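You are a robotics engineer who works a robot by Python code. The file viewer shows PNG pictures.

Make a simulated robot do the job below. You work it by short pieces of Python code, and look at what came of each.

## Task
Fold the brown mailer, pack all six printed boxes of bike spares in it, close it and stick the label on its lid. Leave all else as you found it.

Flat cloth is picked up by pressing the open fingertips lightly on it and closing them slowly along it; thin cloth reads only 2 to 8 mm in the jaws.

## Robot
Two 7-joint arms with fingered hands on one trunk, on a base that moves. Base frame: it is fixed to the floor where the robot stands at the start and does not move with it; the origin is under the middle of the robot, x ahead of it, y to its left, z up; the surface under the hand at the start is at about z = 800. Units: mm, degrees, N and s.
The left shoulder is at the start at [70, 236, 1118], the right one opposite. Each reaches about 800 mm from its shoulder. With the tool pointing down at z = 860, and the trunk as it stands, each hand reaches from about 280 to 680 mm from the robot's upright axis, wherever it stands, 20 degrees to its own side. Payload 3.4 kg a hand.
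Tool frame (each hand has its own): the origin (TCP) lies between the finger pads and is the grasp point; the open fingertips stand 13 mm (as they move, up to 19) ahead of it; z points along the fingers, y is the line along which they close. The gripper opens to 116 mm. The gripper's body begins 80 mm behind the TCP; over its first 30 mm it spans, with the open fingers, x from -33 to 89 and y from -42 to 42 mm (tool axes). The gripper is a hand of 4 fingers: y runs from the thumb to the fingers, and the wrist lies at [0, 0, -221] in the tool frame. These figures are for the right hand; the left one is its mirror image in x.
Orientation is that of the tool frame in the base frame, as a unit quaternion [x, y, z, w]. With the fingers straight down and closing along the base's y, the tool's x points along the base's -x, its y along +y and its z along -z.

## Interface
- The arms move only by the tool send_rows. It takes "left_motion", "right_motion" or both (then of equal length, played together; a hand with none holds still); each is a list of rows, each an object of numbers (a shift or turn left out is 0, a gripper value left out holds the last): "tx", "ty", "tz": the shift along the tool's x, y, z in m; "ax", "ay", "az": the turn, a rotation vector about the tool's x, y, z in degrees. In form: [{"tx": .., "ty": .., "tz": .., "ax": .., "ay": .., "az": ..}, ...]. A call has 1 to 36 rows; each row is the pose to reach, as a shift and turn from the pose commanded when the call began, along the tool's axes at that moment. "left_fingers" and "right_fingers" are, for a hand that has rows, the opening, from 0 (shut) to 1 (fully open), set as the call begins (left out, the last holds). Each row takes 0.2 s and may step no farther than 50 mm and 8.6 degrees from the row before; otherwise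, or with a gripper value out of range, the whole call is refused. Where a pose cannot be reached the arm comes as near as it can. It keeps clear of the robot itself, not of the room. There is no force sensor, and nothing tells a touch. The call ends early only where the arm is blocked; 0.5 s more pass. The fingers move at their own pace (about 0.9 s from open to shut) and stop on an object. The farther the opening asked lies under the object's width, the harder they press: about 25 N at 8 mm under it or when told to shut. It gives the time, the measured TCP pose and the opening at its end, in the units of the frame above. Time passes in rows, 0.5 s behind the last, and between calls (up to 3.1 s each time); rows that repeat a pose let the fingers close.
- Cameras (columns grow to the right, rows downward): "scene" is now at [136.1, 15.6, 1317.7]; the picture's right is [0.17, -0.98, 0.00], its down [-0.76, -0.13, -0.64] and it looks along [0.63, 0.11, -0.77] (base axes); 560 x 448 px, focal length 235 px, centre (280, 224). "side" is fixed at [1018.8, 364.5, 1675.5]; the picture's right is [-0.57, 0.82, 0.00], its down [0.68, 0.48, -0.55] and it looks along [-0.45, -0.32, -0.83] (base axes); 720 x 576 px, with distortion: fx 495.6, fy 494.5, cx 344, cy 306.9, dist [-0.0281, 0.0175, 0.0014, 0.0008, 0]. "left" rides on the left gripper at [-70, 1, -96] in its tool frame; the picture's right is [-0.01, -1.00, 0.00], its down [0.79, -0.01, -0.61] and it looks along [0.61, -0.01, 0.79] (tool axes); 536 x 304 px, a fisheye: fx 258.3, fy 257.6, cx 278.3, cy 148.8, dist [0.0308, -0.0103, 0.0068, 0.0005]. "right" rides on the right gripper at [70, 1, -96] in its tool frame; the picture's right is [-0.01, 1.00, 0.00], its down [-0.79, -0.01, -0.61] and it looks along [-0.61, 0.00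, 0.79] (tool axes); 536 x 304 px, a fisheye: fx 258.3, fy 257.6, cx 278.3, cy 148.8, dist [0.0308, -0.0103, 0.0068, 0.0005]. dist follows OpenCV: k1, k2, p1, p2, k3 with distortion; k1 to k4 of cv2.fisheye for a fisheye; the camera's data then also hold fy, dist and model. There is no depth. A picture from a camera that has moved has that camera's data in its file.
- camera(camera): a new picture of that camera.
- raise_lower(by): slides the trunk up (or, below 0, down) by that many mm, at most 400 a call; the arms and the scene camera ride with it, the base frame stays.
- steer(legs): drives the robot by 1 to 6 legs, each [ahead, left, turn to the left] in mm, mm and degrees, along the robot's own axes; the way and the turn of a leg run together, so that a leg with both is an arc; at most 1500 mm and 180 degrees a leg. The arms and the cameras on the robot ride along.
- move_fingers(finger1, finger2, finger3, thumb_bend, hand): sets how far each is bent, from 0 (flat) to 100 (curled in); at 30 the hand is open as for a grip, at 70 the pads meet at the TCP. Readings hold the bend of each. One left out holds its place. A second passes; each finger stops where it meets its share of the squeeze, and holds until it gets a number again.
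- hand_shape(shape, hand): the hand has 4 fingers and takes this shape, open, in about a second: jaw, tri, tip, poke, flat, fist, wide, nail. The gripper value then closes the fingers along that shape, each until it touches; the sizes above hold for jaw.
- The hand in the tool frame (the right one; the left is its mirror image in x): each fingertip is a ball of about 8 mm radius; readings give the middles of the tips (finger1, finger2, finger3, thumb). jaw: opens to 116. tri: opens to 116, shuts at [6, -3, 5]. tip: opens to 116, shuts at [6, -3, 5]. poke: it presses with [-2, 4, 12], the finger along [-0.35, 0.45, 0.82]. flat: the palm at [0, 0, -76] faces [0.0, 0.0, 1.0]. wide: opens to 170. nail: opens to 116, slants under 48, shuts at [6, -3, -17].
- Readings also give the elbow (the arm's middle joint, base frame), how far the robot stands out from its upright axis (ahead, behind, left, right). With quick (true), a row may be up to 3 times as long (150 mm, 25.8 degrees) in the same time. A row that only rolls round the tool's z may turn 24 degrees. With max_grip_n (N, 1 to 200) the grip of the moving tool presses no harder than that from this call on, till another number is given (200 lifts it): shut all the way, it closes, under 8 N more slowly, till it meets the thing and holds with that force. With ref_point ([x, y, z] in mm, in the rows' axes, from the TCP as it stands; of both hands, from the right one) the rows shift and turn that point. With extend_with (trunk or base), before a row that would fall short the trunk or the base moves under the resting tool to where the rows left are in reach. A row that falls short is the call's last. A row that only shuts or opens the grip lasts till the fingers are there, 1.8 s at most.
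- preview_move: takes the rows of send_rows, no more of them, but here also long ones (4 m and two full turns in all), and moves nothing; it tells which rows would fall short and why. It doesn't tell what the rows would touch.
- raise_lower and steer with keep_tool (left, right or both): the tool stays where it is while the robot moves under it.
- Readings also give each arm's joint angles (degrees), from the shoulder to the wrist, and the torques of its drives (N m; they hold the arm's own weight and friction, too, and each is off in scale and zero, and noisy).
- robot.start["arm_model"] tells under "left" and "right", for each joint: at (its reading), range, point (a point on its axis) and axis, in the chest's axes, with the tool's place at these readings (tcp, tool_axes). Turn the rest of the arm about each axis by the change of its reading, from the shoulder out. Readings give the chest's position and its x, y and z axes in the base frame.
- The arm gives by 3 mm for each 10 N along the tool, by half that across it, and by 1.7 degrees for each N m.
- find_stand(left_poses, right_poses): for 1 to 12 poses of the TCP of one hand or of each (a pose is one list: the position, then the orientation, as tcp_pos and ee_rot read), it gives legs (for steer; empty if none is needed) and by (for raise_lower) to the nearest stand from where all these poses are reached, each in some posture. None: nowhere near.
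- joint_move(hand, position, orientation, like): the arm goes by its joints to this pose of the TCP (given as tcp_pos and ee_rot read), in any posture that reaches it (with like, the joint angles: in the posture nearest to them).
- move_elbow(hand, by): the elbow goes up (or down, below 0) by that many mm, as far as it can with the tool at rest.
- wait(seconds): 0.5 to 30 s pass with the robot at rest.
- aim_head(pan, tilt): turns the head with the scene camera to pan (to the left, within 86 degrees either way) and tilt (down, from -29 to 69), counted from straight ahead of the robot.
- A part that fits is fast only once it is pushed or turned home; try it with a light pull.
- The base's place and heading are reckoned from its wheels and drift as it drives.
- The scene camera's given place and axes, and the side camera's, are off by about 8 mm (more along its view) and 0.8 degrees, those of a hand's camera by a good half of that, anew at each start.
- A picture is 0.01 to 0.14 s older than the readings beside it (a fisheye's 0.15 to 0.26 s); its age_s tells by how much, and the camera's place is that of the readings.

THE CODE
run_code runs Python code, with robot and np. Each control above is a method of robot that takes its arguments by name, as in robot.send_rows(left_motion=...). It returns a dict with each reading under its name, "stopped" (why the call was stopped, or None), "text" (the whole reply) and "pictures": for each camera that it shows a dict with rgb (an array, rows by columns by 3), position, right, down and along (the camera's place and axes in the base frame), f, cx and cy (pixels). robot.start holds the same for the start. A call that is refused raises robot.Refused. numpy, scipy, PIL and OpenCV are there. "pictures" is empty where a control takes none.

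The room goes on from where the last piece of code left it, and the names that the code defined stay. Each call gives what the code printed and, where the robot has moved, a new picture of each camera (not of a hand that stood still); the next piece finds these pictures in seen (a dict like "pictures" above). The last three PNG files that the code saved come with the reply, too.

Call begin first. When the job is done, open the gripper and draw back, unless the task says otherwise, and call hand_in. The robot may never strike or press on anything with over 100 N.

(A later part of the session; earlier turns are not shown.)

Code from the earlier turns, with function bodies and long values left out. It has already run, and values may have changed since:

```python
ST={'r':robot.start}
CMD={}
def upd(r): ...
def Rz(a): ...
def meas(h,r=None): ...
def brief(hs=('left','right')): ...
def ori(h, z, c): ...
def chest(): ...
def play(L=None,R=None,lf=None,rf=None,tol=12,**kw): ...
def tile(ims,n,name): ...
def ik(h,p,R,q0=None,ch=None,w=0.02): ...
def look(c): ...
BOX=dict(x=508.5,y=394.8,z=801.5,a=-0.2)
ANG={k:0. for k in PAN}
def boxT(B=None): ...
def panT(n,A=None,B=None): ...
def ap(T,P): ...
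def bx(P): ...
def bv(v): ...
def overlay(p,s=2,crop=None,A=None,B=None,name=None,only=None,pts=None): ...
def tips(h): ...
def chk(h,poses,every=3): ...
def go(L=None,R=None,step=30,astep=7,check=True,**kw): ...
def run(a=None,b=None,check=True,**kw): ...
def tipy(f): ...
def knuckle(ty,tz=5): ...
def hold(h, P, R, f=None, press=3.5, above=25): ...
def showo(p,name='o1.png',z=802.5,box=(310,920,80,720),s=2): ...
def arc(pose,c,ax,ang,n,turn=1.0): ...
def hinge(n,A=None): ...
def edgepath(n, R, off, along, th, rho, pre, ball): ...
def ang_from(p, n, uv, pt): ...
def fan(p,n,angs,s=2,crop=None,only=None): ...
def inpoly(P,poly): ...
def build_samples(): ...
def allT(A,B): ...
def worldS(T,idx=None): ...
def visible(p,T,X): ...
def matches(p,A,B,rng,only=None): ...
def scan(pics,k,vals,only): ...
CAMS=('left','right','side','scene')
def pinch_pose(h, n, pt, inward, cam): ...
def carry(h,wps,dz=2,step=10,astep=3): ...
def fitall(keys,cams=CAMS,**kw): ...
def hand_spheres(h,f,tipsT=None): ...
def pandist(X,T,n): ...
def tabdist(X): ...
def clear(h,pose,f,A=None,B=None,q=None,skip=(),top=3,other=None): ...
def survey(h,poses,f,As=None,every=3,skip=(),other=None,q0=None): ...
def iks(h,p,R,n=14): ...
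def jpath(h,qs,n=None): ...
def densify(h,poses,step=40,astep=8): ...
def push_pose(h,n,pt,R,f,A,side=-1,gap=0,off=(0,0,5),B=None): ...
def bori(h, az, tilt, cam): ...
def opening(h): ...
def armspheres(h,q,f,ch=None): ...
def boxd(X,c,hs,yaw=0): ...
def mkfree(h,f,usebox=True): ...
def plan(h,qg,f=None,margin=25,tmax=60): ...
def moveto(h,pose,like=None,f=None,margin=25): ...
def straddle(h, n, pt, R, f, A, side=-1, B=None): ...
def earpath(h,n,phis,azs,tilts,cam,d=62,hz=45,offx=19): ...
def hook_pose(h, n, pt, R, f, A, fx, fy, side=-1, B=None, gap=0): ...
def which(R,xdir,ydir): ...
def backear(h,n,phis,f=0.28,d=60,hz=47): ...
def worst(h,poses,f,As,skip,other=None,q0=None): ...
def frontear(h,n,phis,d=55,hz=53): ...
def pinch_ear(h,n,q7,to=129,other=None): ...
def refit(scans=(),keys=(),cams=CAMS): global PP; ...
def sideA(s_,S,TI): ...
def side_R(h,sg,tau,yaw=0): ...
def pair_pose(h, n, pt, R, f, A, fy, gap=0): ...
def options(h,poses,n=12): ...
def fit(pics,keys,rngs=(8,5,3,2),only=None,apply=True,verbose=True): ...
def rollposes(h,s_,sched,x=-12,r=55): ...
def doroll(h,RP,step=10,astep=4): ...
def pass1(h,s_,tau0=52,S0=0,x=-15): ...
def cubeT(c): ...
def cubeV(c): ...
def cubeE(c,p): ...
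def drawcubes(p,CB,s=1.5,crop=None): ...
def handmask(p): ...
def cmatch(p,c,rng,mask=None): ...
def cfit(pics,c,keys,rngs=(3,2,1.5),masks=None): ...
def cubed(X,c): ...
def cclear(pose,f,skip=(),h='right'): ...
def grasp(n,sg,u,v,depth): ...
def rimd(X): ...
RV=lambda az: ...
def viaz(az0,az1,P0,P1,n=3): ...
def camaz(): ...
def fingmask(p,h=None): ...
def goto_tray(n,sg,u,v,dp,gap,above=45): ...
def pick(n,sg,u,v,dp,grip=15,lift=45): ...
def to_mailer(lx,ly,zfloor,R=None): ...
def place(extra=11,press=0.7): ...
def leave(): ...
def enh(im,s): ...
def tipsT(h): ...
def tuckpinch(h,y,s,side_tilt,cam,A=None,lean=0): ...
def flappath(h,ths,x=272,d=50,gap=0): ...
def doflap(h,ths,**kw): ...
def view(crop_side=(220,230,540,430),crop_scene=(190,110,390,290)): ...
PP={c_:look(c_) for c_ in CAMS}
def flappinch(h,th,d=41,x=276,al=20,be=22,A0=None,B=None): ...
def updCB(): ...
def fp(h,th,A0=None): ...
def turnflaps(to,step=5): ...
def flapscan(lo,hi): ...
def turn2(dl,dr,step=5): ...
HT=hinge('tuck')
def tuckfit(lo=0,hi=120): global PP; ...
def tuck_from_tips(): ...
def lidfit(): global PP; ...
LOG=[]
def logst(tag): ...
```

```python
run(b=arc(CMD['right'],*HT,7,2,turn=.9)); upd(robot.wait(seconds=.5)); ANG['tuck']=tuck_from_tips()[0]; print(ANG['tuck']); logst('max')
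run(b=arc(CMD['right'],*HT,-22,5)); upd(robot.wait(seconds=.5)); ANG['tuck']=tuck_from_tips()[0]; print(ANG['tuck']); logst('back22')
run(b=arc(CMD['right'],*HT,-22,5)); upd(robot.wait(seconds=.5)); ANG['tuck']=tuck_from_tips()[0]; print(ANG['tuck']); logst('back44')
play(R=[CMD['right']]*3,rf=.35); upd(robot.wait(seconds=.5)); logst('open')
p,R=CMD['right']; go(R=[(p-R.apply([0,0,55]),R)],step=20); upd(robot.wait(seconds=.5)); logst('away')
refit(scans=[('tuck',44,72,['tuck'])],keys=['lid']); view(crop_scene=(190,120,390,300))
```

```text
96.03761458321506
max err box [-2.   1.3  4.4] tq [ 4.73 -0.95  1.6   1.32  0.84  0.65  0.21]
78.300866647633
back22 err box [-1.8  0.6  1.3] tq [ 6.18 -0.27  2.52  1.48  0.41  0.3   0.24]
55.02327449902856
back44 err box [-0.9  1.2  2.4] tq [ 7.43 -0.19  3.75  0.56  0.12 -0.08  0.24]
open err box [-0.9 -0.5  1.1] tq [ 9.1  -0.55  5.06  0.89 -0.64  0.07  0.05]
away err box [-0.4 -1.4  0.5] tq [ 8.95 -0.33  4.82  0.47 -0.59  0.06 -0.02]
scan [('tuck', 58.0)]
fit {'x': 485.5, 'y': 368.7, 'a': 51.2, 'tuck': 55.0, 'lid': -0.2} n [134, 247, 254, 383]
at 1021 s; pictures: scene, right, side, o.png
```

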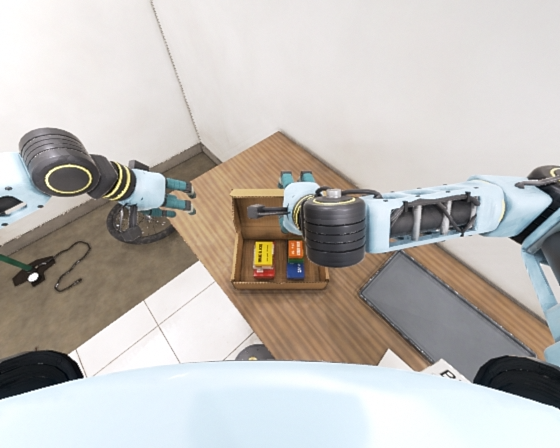

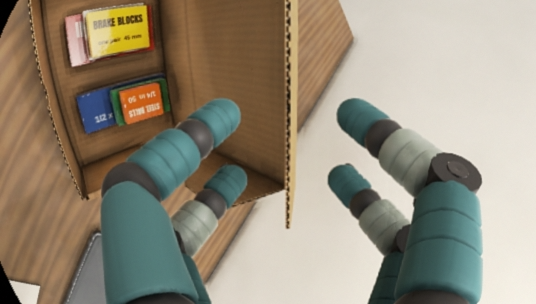

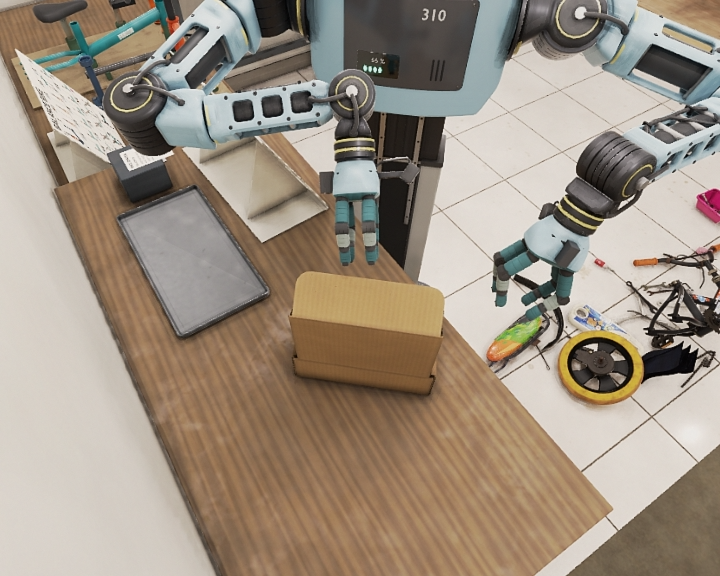

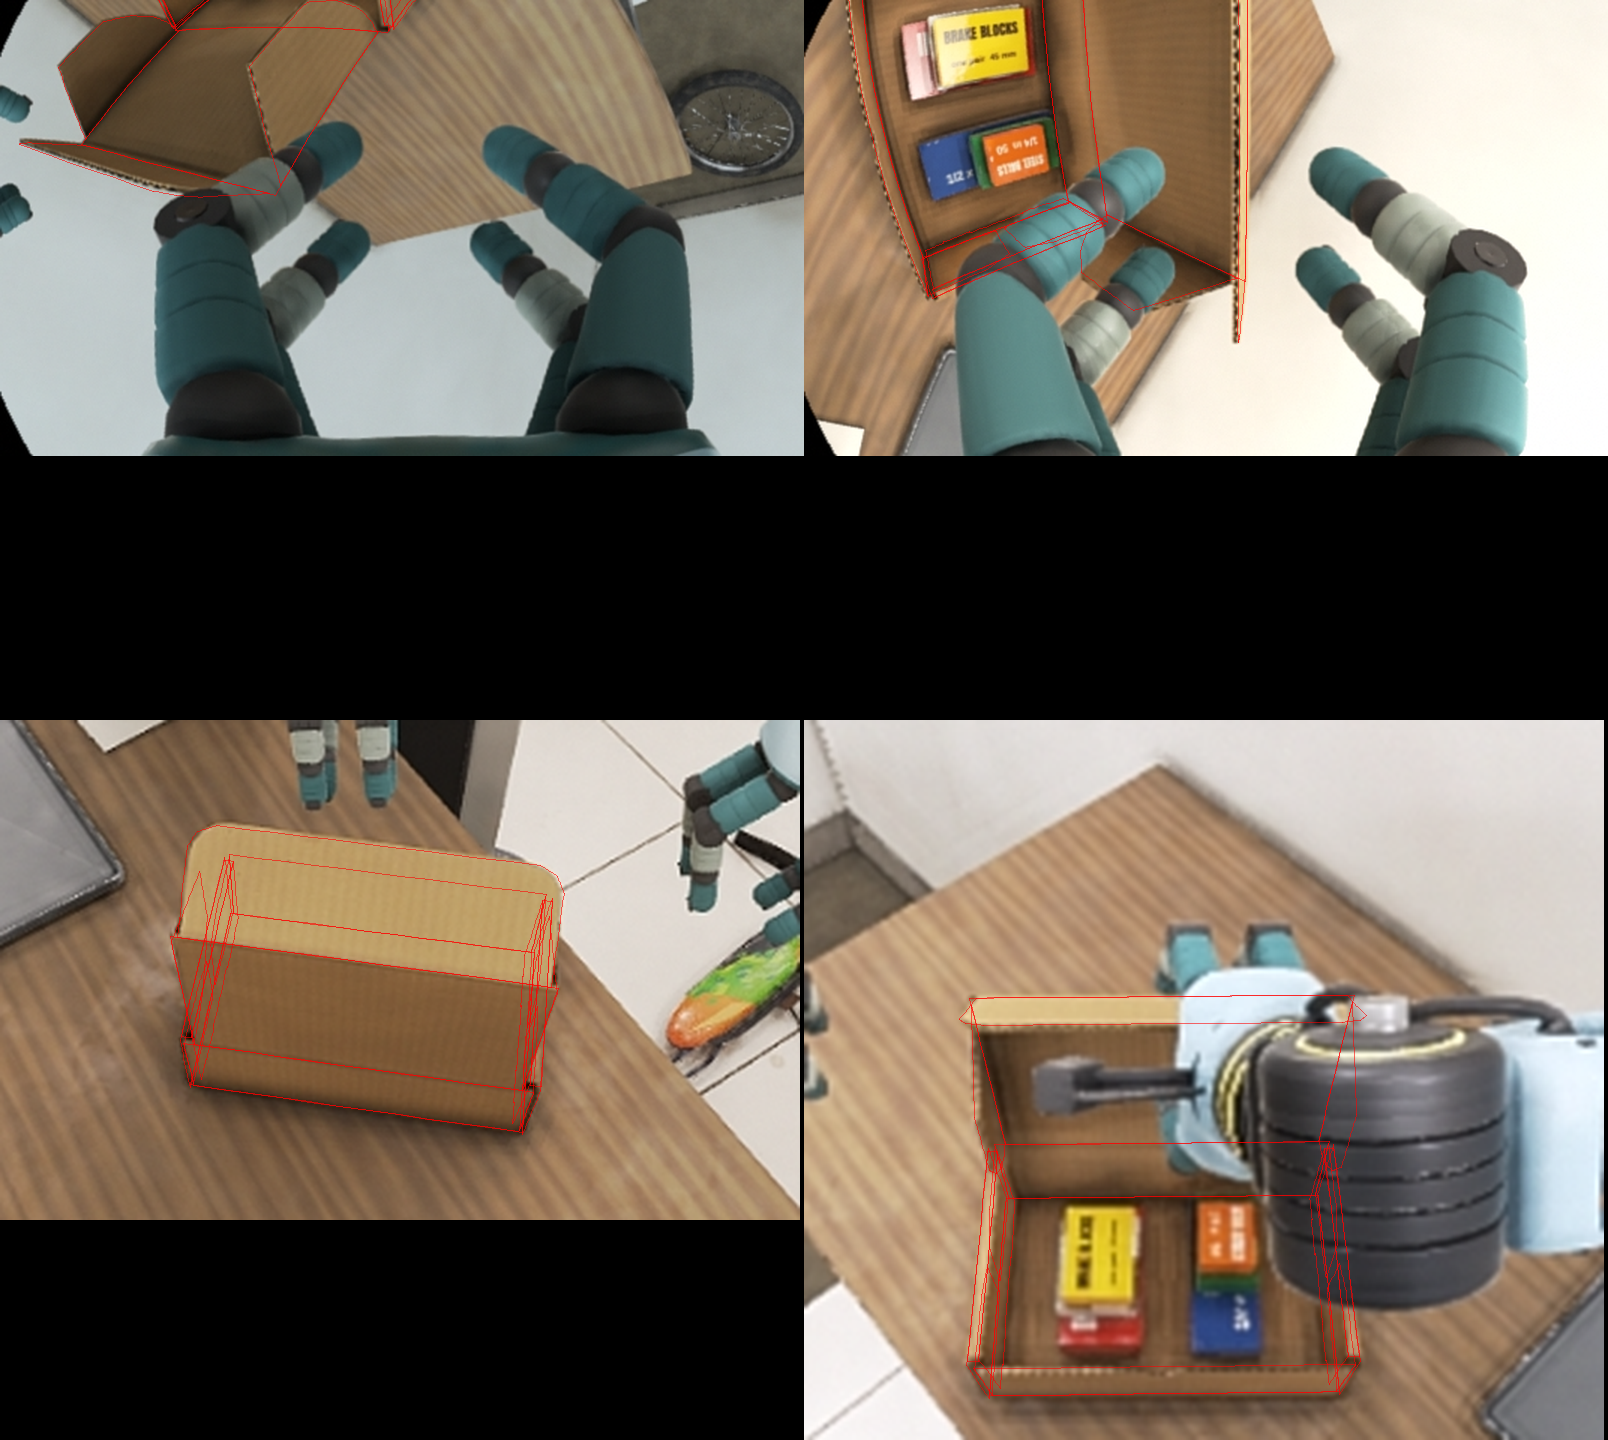

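```python
def corner(lid,ph,sl,st,y=-10,gl=0,gt=0,cam=-1,A0=None):
    A=dict(A0 or ANG); A.update(lid=lid,tuck=ph)
    a=ap(panT('lid',A),[319-sl,y,-(9+gl)]); b=ap(panT('tuck',A),[319+st,y,-(9+gt)])
    d=(a-b)/np.linalg.norm(a-b); z=np.cross(d,bv([0,1,0])); z*=-np.sign(z[2]); R=ori('right',z,bv([0,cam,0]))
    return ((a+b)/2-z*5,R),(np.linalg.norm(a-b)/2-8)/58,A
def lidpush(lid,u=112,y=20,gap=0,f=.5,tilt=8):
    A=dict(ANG); A['lid']=lid; R=bori('left',180,tilt,[1,0,0])
    return push_pose('left','lid',(159.5+u,y),R,f,A,side=-1,gap=gap,off=(19,0,5)),A
ch0=chest()
for dz in (0,-70):
    ch=(ch0[0]+[0,0,dz],)+tuple(ch0[1:]); print('trunk',dz)
    q=np.array([70,20,-75,70,85,-90,150.])
    for l in (0,30,60,83):
        ps,A=lidpush(l); q,e1,e2=ik('left',*ps,q,ch); print(' push',l,round(e1,1),q.round(0),clear('left',ps,.5,A,skip=(('lid','tip'),)))
    RB=ori('left',bv([0,-.17,-1]),bv([1,0,0])); BS=(bx([113.5,15,66]),RB); A=dict(ANG); A['lid']=43
    q,e1,e2=ik('left',*BS,q,ch); print(' stop',round(e1,1),q.round(0),clear('left',BS,.55,A))
    q=np.array([74,19,-70,90,76,-95,-129.])
    for l,ph in ((43,55),(48,75),(55,95),(62,102),(73,100)):
        ps,f,A=corner(l,ph,42,40); q,e1,e2=ik('right',*ps,q,ch); print(' corner',l,ph,'f %.2f'%f,round(e1,1),q.round(0),clear('right',ps,f,A,skip=(('lid','tip'),('tuck','tip')),other=(BS,.55)),'tip',ap(np.linalg.inv(boxT())@panT('tuck',A),[389.5,0,0]).round(0))
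```

```text
trunk 0
 push 0 0.0 [ 75.   7. -81.  57.  79. -93. 141.] [(0, 'lid', 'dist'), (1, 'tuck', 'dist'), (34, 'flL', 'dist')]
 push 30 0.0 [ 71.  15. -82.  78.  79. -93. 153.] [(8, 'lid', 'dist'), (24, 'tuck', 'dist'), (44, 'flL', 'dist')]
 push 60 0.0 [ 66.  19. -85.  88.  75. -90. 160.] [(13, 'lid', 'dist'), (37, 'tuck', 'dist'), (49, 'flL', 'dist')]
 push 83 0.0 [ 62.  19. -88.  89.  72. -85. 161.] [(14, 'lid', 'dist'), (39, 'tuck', 'tip'), (50, 'flL', 'dist')]
 stop 0.0 [ 61.  12. -85.  61.  72. -68. 140.] [(-1, 'B', 'dist'), (-1, 'lid', 'dist'), (34, 'flL', 'dist')]
 corner 43 55 f 0.56 0.0 [  64.   13.  -75.   82.   85. -104. -113.] [(10, 'hand', 'palm'), (15, 'lid', 'dist'), (15, 'tuck', 'dist')] tip [-87.   0. 195.]
 corner 48 75 f 0.52 0.0 [  63.   18.  -79.   98.   73.  -97. -104.] [(14, 'lid', 'dist'), (14, 'tuck', 'dist'), (40, 'hand', 'palm')] tip [-88.   0. 157.]
 corner 55 95 f 0.45 0.0 [ 61.  22. -86. 112.  54. -93. -93.] [(14, 'lid', 'dist'), (14, 'tuck', 'dist'), (60, 'hand', 'dist')] tip [-79.  -0. 118.]
 corner 62 102 f 0.43 0.0 [ 59.  22. -93. 117.  39. -92. -86.] [(13, 'tuck', 'dist'), (14, 'lid', 'dist'), (40, 'F', 'tip')] tip [-74.   0.  94.]
 corner 73 100 f 0.44 0.0 [  56.   21. -101.  119.   23.  -92.  -78.] [(9, 'F', 'tip'), (13, 'tuck', 'dist'), (14, 'lid', 'dist')] tip [-77.  -0.  64.]
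trunk -70
 push 0 0.0 [  81.    8.  -78.   61.   83. -100.  143.] [(0, 'lid', 'dist'), (1, 'tuck', 'dist'), (34, 'flL', 'dist')]
 push 30 0.0 [  77.   16.  -78.   81.   84. -100.  156.] [(8, 'lid', 'dist'), (24, 'tuck', 'dist'), (44, 'flL', 'dist')]
 push 60 0.0 [ 72.  20. -80.  93.  81. -97. 163.] [(13, 'lid', 'dist'), (37, 'tuck', 'dist'), (49, 'flL', 'dist')]
 push 83 0.0 [ 68.  21. -83.  96.  77. -93. 165.] [(14, 'lid', 'dist'), (39, 'tuck', 'tip'), (50, 'flL', 'dist')]
 stop 0.0 [ 66.  17. -82.  72.  74. -76. 145.] [(-1, 'B', 'dist'), (-1, 'lid', 'dist'), (34, 'flL', 'dist')]
 corner 43 55 f 0.56 0.0 [  70.   13.  -72.   85.   92. -110. -108.] [(10, 'hand', 'palm'), (15, 'lid', 'dist'), (15, 'tuck', 'dist')] tip [-87.   0. 195.]
 corner 48 75 f 0.52 0.0 [  69.   18.  -75.  102.   81. -104. -100.] [(14, 'lid', 'dist'), (14, 'tuck', 'dist'), (40, 'hand', 'palm')] tip [-88.   0. 157.]
 corner 55 95 f 0.45 0.0 [ 68.  21. -81. 116.  64. -99. -90.] [(14, 'lid', 'dist'), (14, 'tuck', 'dist'), (60, 'hand', 'dist')] tip [-79.  -0. 118.]
 corner 62 102 f 0.43 0.0 [ 67.  22. -88. 123.  50. -99. -84.] [(13, 'tuck', 'dist'), (14, 'lid', 'dist'), (40, 'F', 'tip')] tip [-74.   0.  94.]
 corner 73 100 f 0.44 0.0 [ 65.  21. -97. 127.  34. -99. -76.] [(9, 'F', 'tip'), (13, 'tuck', 'dist'), (14, 'lid', 'dist')] tip [-77.  -0.  64.]
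at 1021 s; pictures: none, as the robot has not moved
```

```python
VW=(bx([10,-205,190]),ori('right',bv([0,.15,-1]),bv([0,-1,0])))
print(ik('right',*VW,[70,50,-80,110,80,-80,-100]))
moveto('right',VW,like=[70,50,-80,110,80,-80,-100],f=.7)
ps,A=lidpush(ANG['lid'],u=118,gap=14,tilt=12)
moveto('left',(ps[0]+bv([10,0,70]),ps[1]),like=[75,7,-81,57,79,-93,141],f=.5)
go(L=[ps]); upd(robot.wait(seconds=.5))
refit(keys=['lid','tuck','flL','flR']); view(crop_scene=(190,120,390,300)); brief()
```

```text
(array([  67.81,   61.23,  -81.83,  115.29,   80.83,  -77.5 , -127.8 ]), np.float64(0.0025593830846544507), np.float64(0.0018560439570738108))
fit {'x': 485.1, 'y': 368.3, 'a': 51.1, 'lid': -0.5, 'tuck': 56.1, 'flL': 94.3, 'flR': 88.1} n [134, 296, 223, 540]
l p [555.1 482.2 998.2] err [ 0.4 -4.4  1. ] rerr 0.2 open 57.4 q [  66.   -4.  -56.   42.   56. -103.  130.] elb [ 288.  432. 1216.]
r p [652.9 247.7 992.6] err [ 1.4 -0.3  1.1] rerr 0.2 open 80.1 q [  77.   62.  -94.  116.   82.  -72. -127.] elb [ 727.  -67. 1276.]
t 1044.1 base [229.5  61.4  50.2] chestz 1314.1
at 1044 s; pictures: scene, right, left, side, o.png
```

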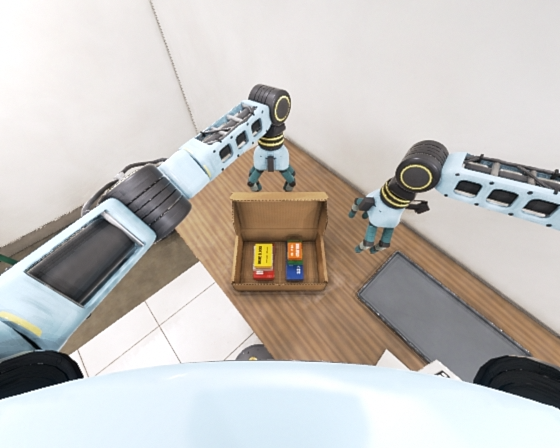

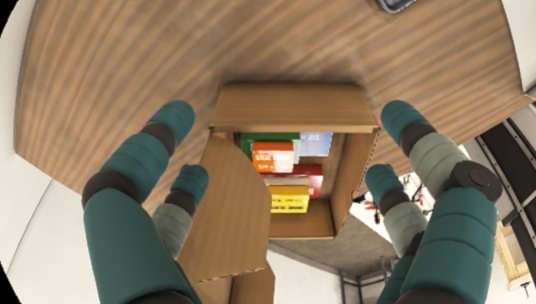

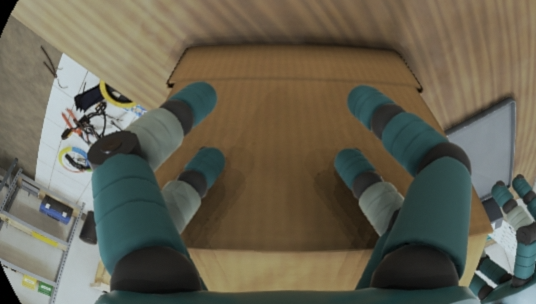

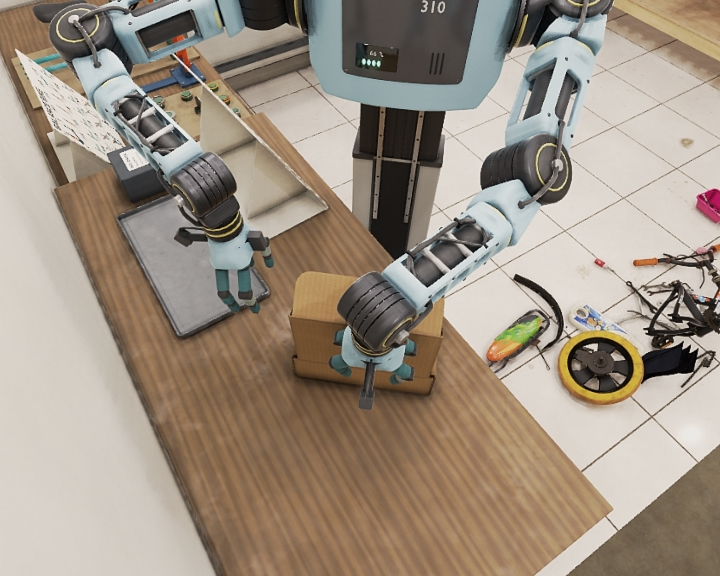

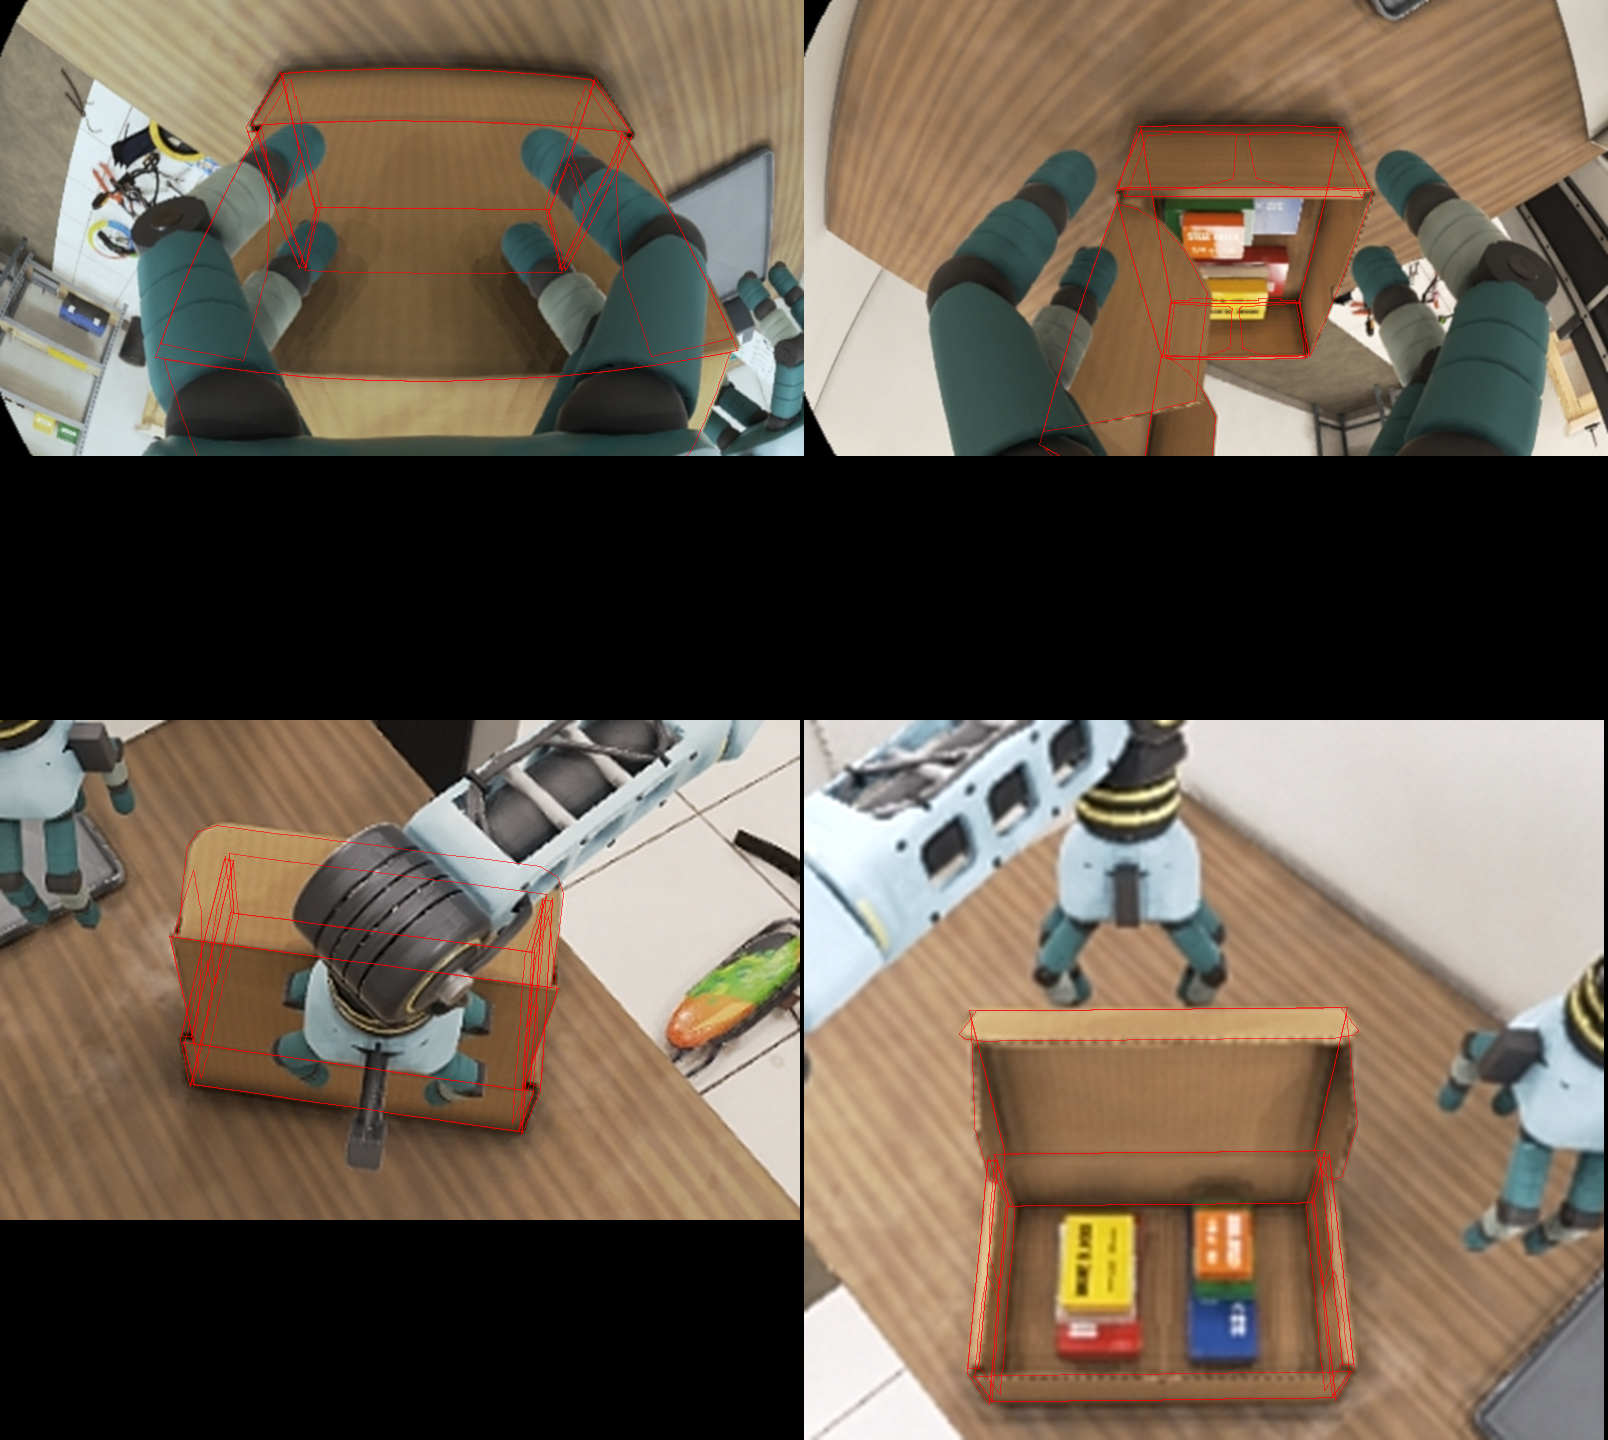

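```python
ANG.update(flR=90.5)
def dolid(ls,u=118,tilt=12):
    go(L=[lidpush(l,u=u,tilt=tilt)[0] for l in ls],step=12); upd(robot.wait(seconds=.5)); ANG['lid']=float(ls[-1])
    print('err',Rz(-BOX['a']).apply(meas('left')[0]-CMD['left'][0]).round(1),ST['r']['left_joint torques'])
dolid(np.arange(0,21,4.)); refit(keys=['lid']); 
dolid(np.arange(23,39,3.)); refit(keys=['lid','B']); view(crop_scene=(190,120,390,300))
```

```text
err [-3.1 -0.7  1. ] [17.0, -1.42, 3.35, 4.8, 0.64, -0.24, -0.04]
fit {'x': 483.0, 'y': 366.3, 'a': 50.6, 'lid': 19.1} n [97, 274, 232, 467]
err [-2.8 -1.8  2.2] [14.94, -1.0, 3.24, 3.96, 0.38, -0.33, -0.11]
fit {'x': 480.5, 'y': 362.7, 'a': 50.5, 'lid': 32.6, 'B': 89.8} n [69, 227, 235, 356]
at 1049 s; pictures: scene, left, side, o.png
```

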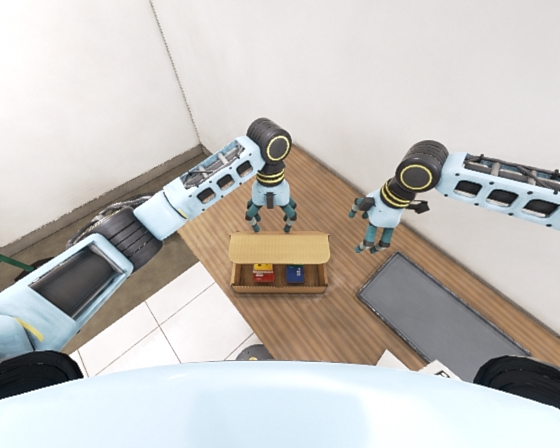

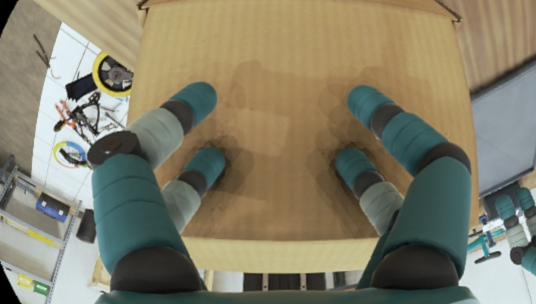

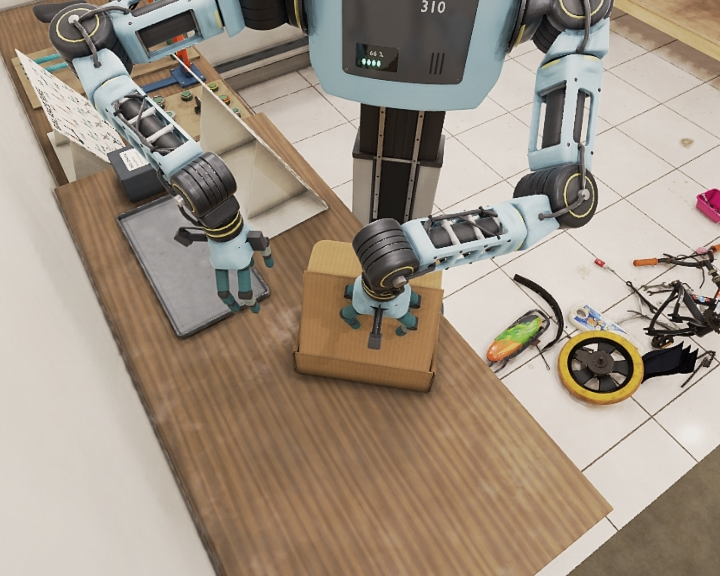

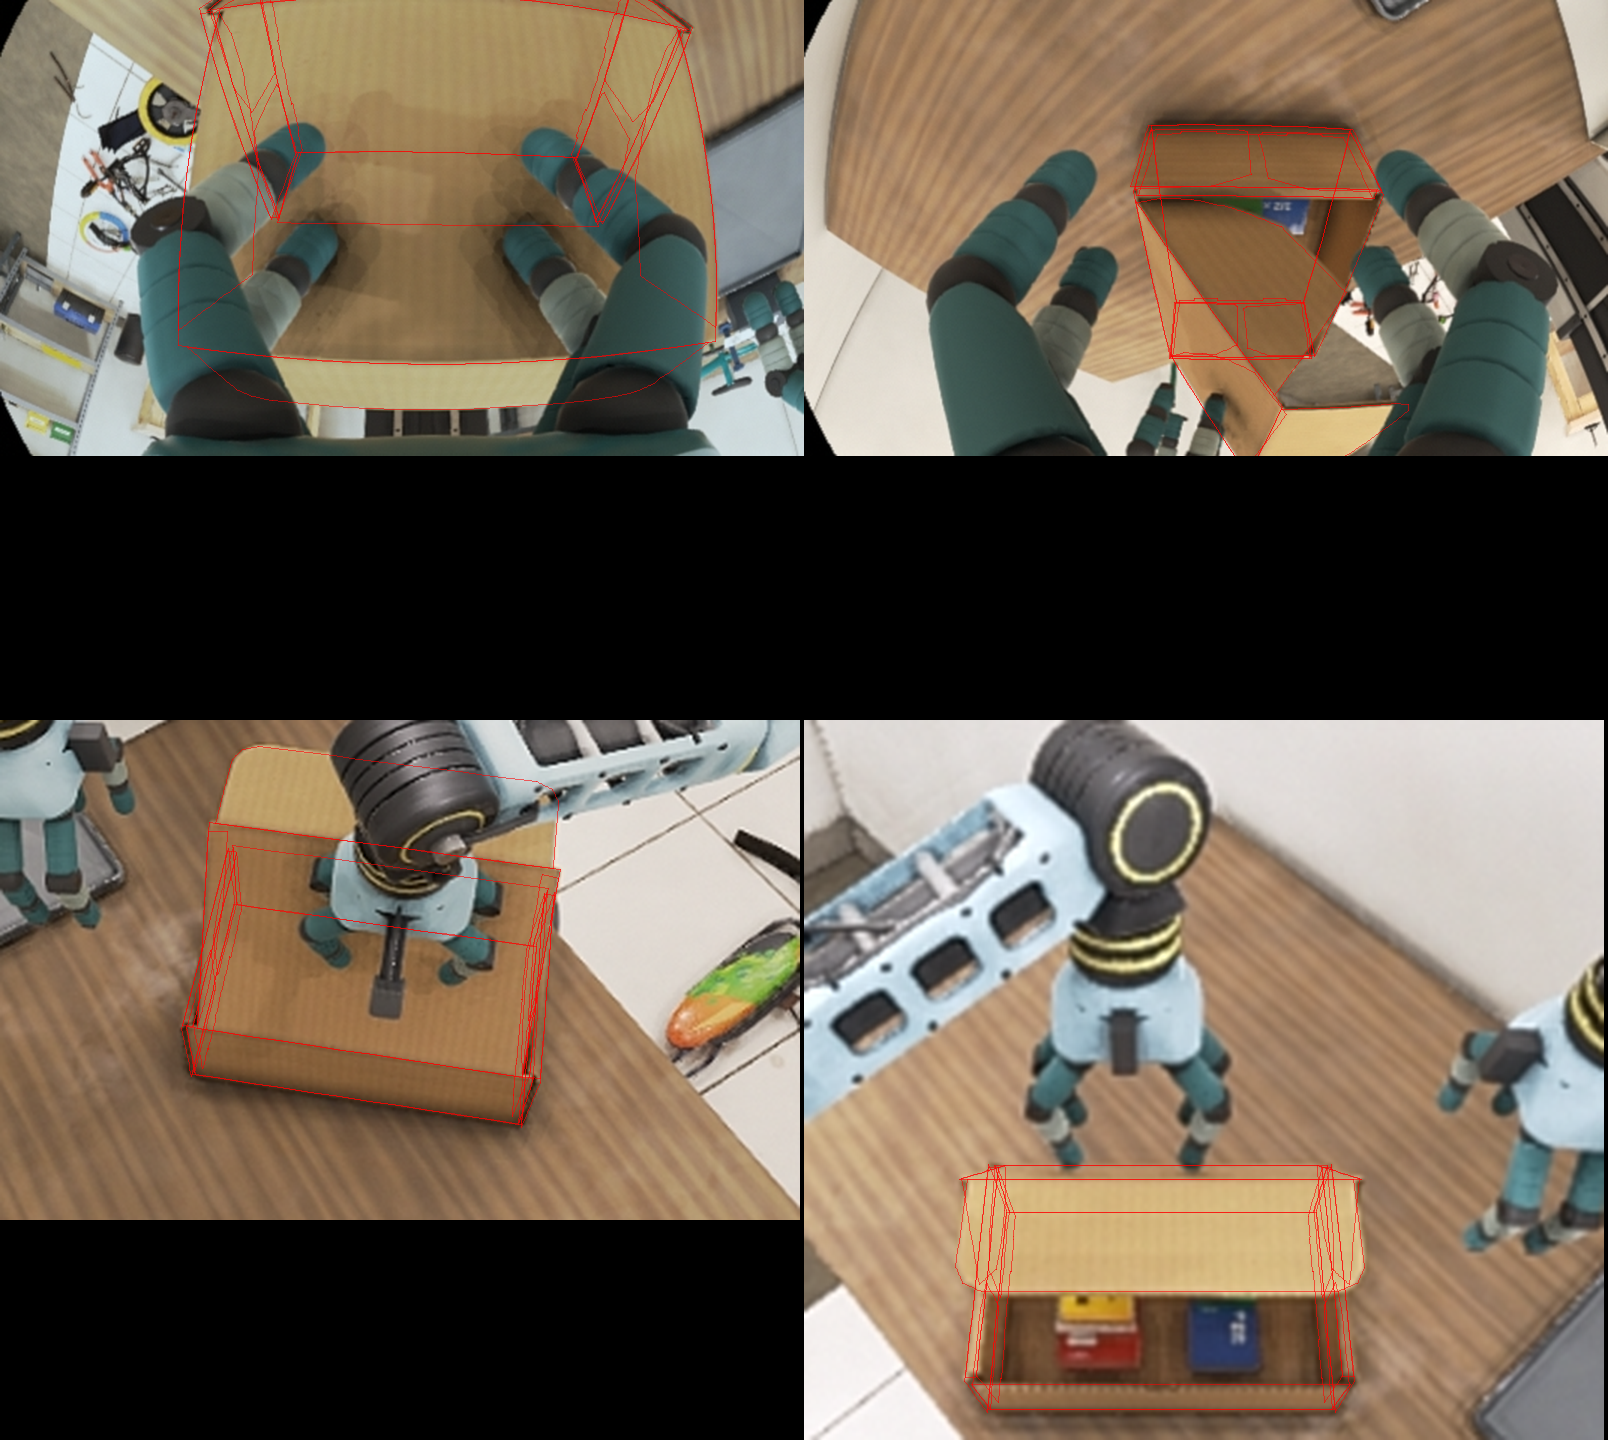

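```python
z1=overlay(PP['right'],6,(205,105,310,175),only=[])
dolid(np.arange(35,51,3.)); refit(keys=['lid','B']); view(crop_scene=(190,120,390,300))
tile([z1,overlay(PP['right'],6,(205,105,310,175),only=[])],2,'z.png')
```

```text
err [-2.9 -1.6  1.9] [13.7, -1.11, 3.62, 4.41, 0.44, 0.07, 0.03]
fit {'x': 475.3, 'y': 357.7, 'a': 49.9, 'lid': 46.1, 'B': 91.4} n [46, 262, 297, 330]
at 1051 s; pictures: scene, left, side, o.png, z.png
```

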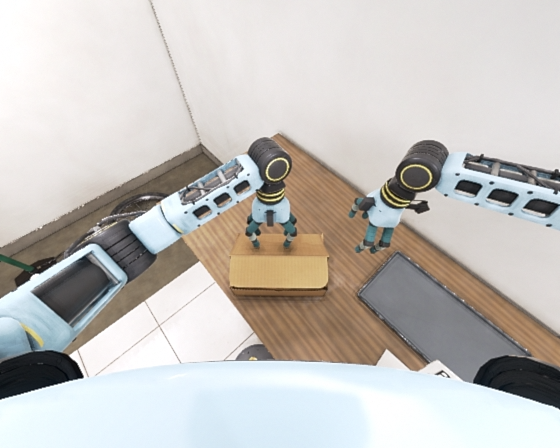

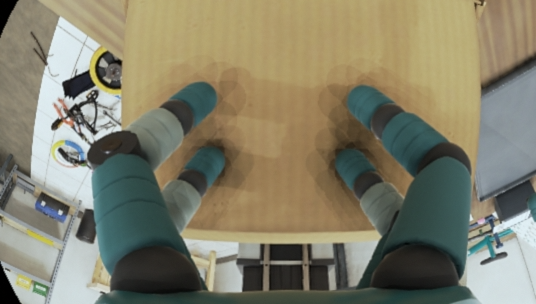

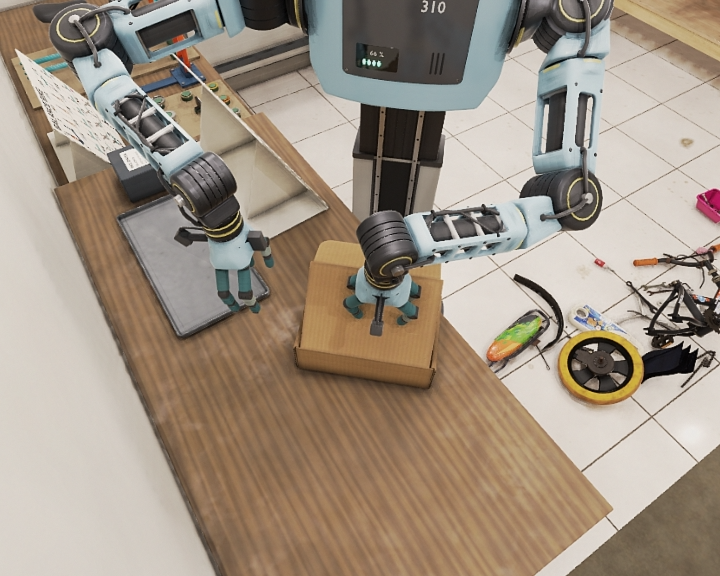

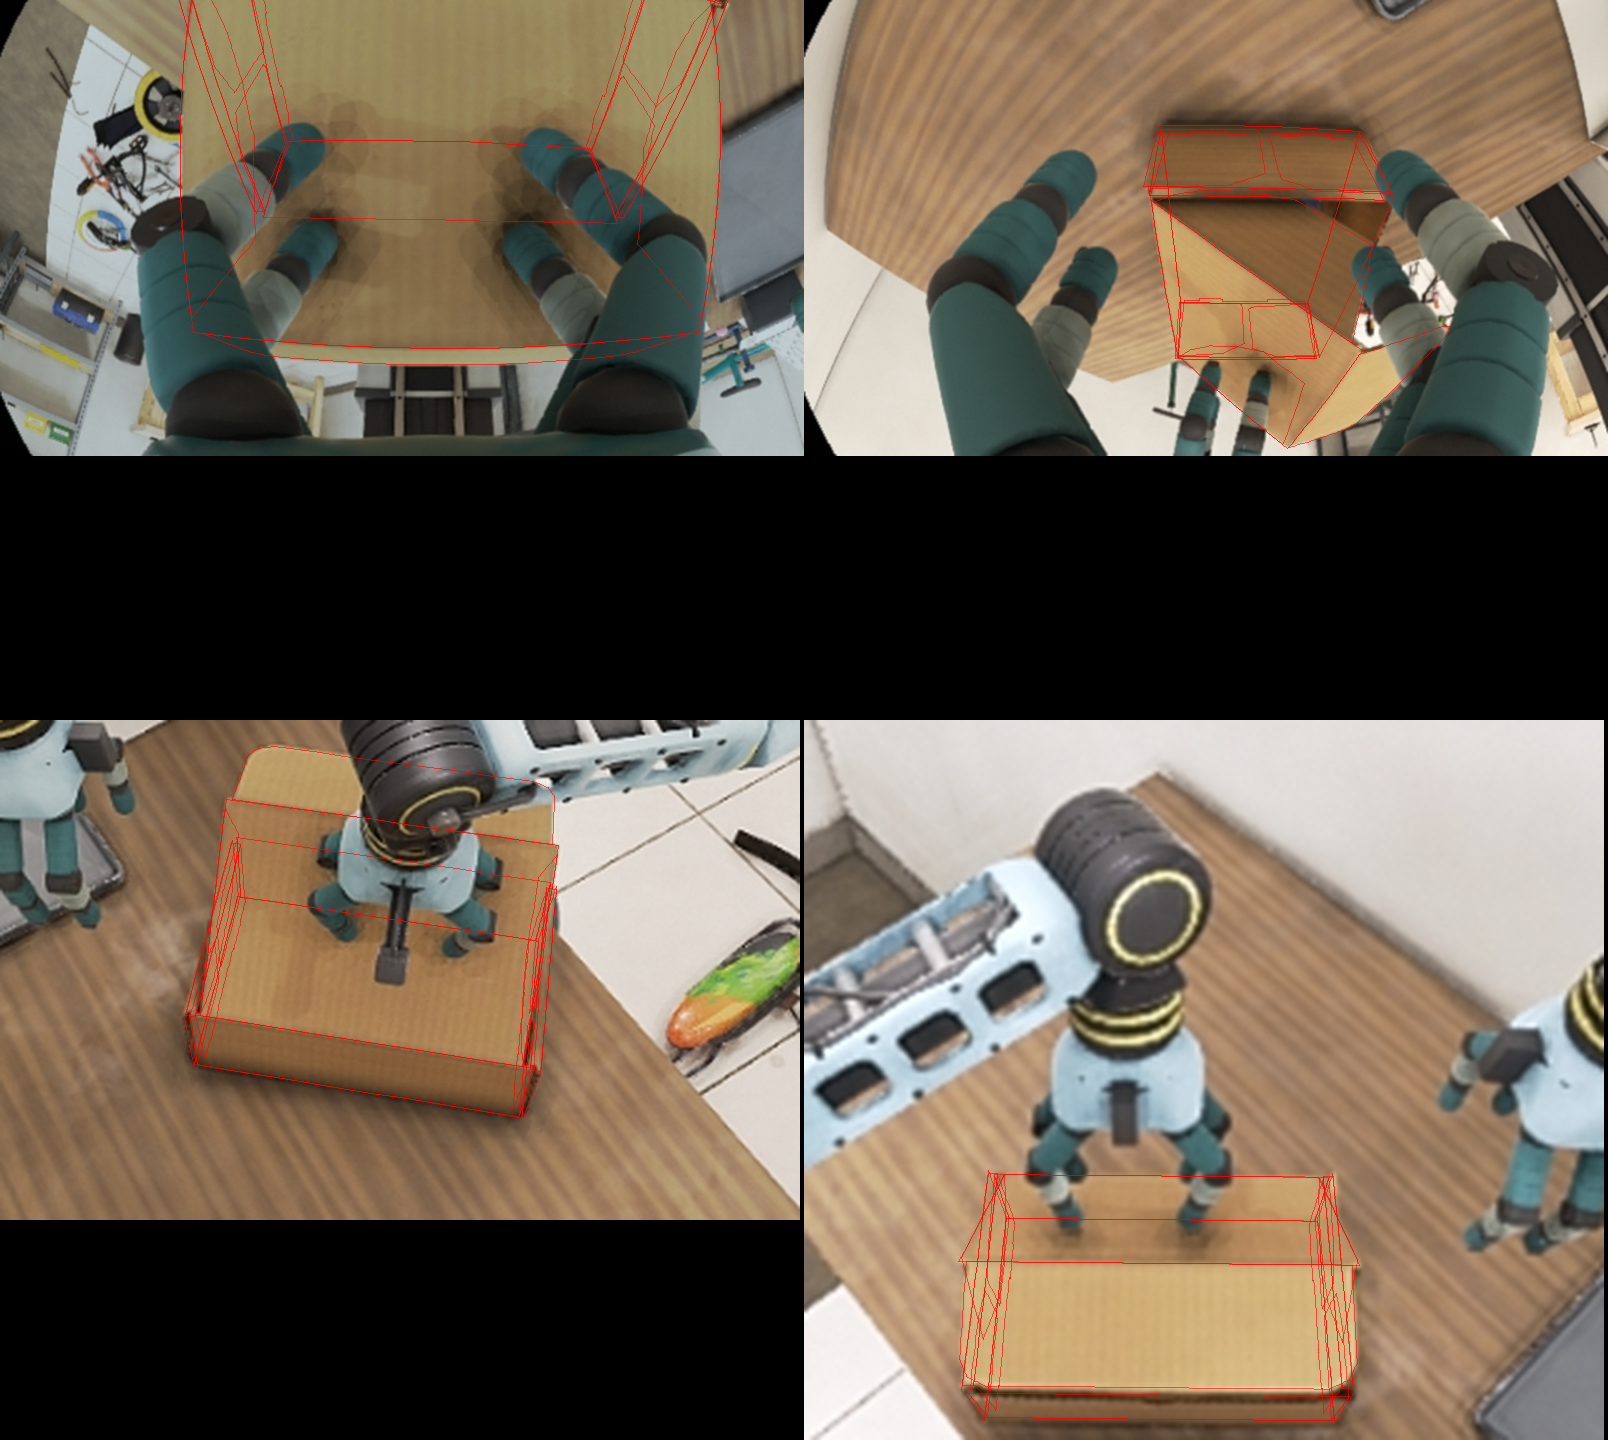

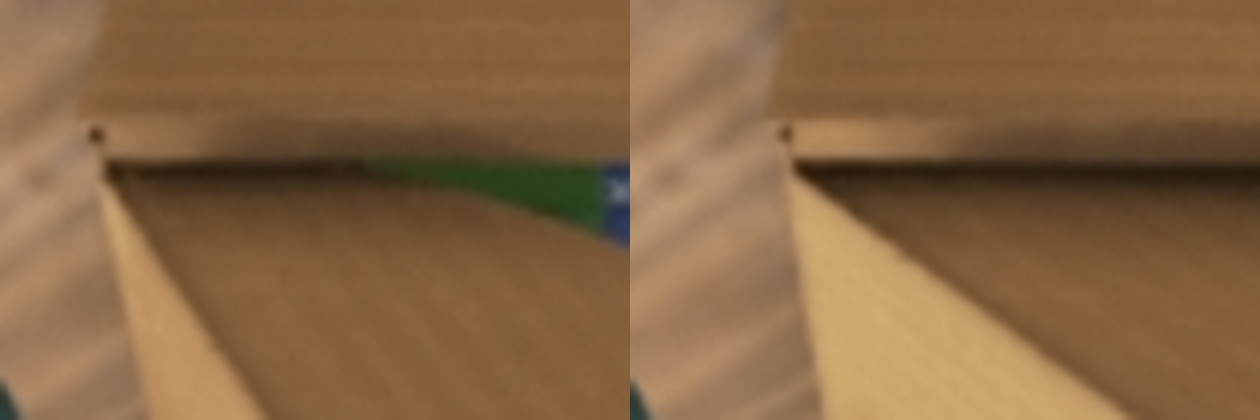

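```python
dolid(np.arange(49,77.1,4.)); refit(keys=['lid','B','tuck'])
i1=[overlay(PP['right'],1.5),overlay(PP['scene'],4,(190,180,390,300))]
dolid(np.arange(72,31,-5.)); 
p,R=CMD['left']; go(L=[(p+bv([25,0,20]),R)]); upd(robot.wait(seconds=.5))
ANG.update(B=87.5,lid=40); lidfit(); refit(keys=['lid','B','tuck']); view(crop_scene=(190,120,390,300)); tile(i1,2,'z.png')
```

```text
err [-4.2 -0.8  1.5] [12.54, -0.55, 3.5, 5.16, 0.18, -0.03, 0.0]
fit {'x': 474.2, 'y': 356.4, 'a': 49.8, 'lid': 77.5, 'B': 90.5, 'tuck': 55.3} n [26, 246, 352, 324]
err [-2.5 -0.2  1.5] [15.74, -0.47, 4.17, 4.49, 0.21, -0.04, -0.01]
fit {'x': 475.5, 'y': 358.0, 'a': 49.8, 'lid': 52.6, 'B': 91.2, 'tuck': 54.9} n [129, 253, 296, 293]
at 1059 s; pictures: scene, left, side, o.png, z.png
```

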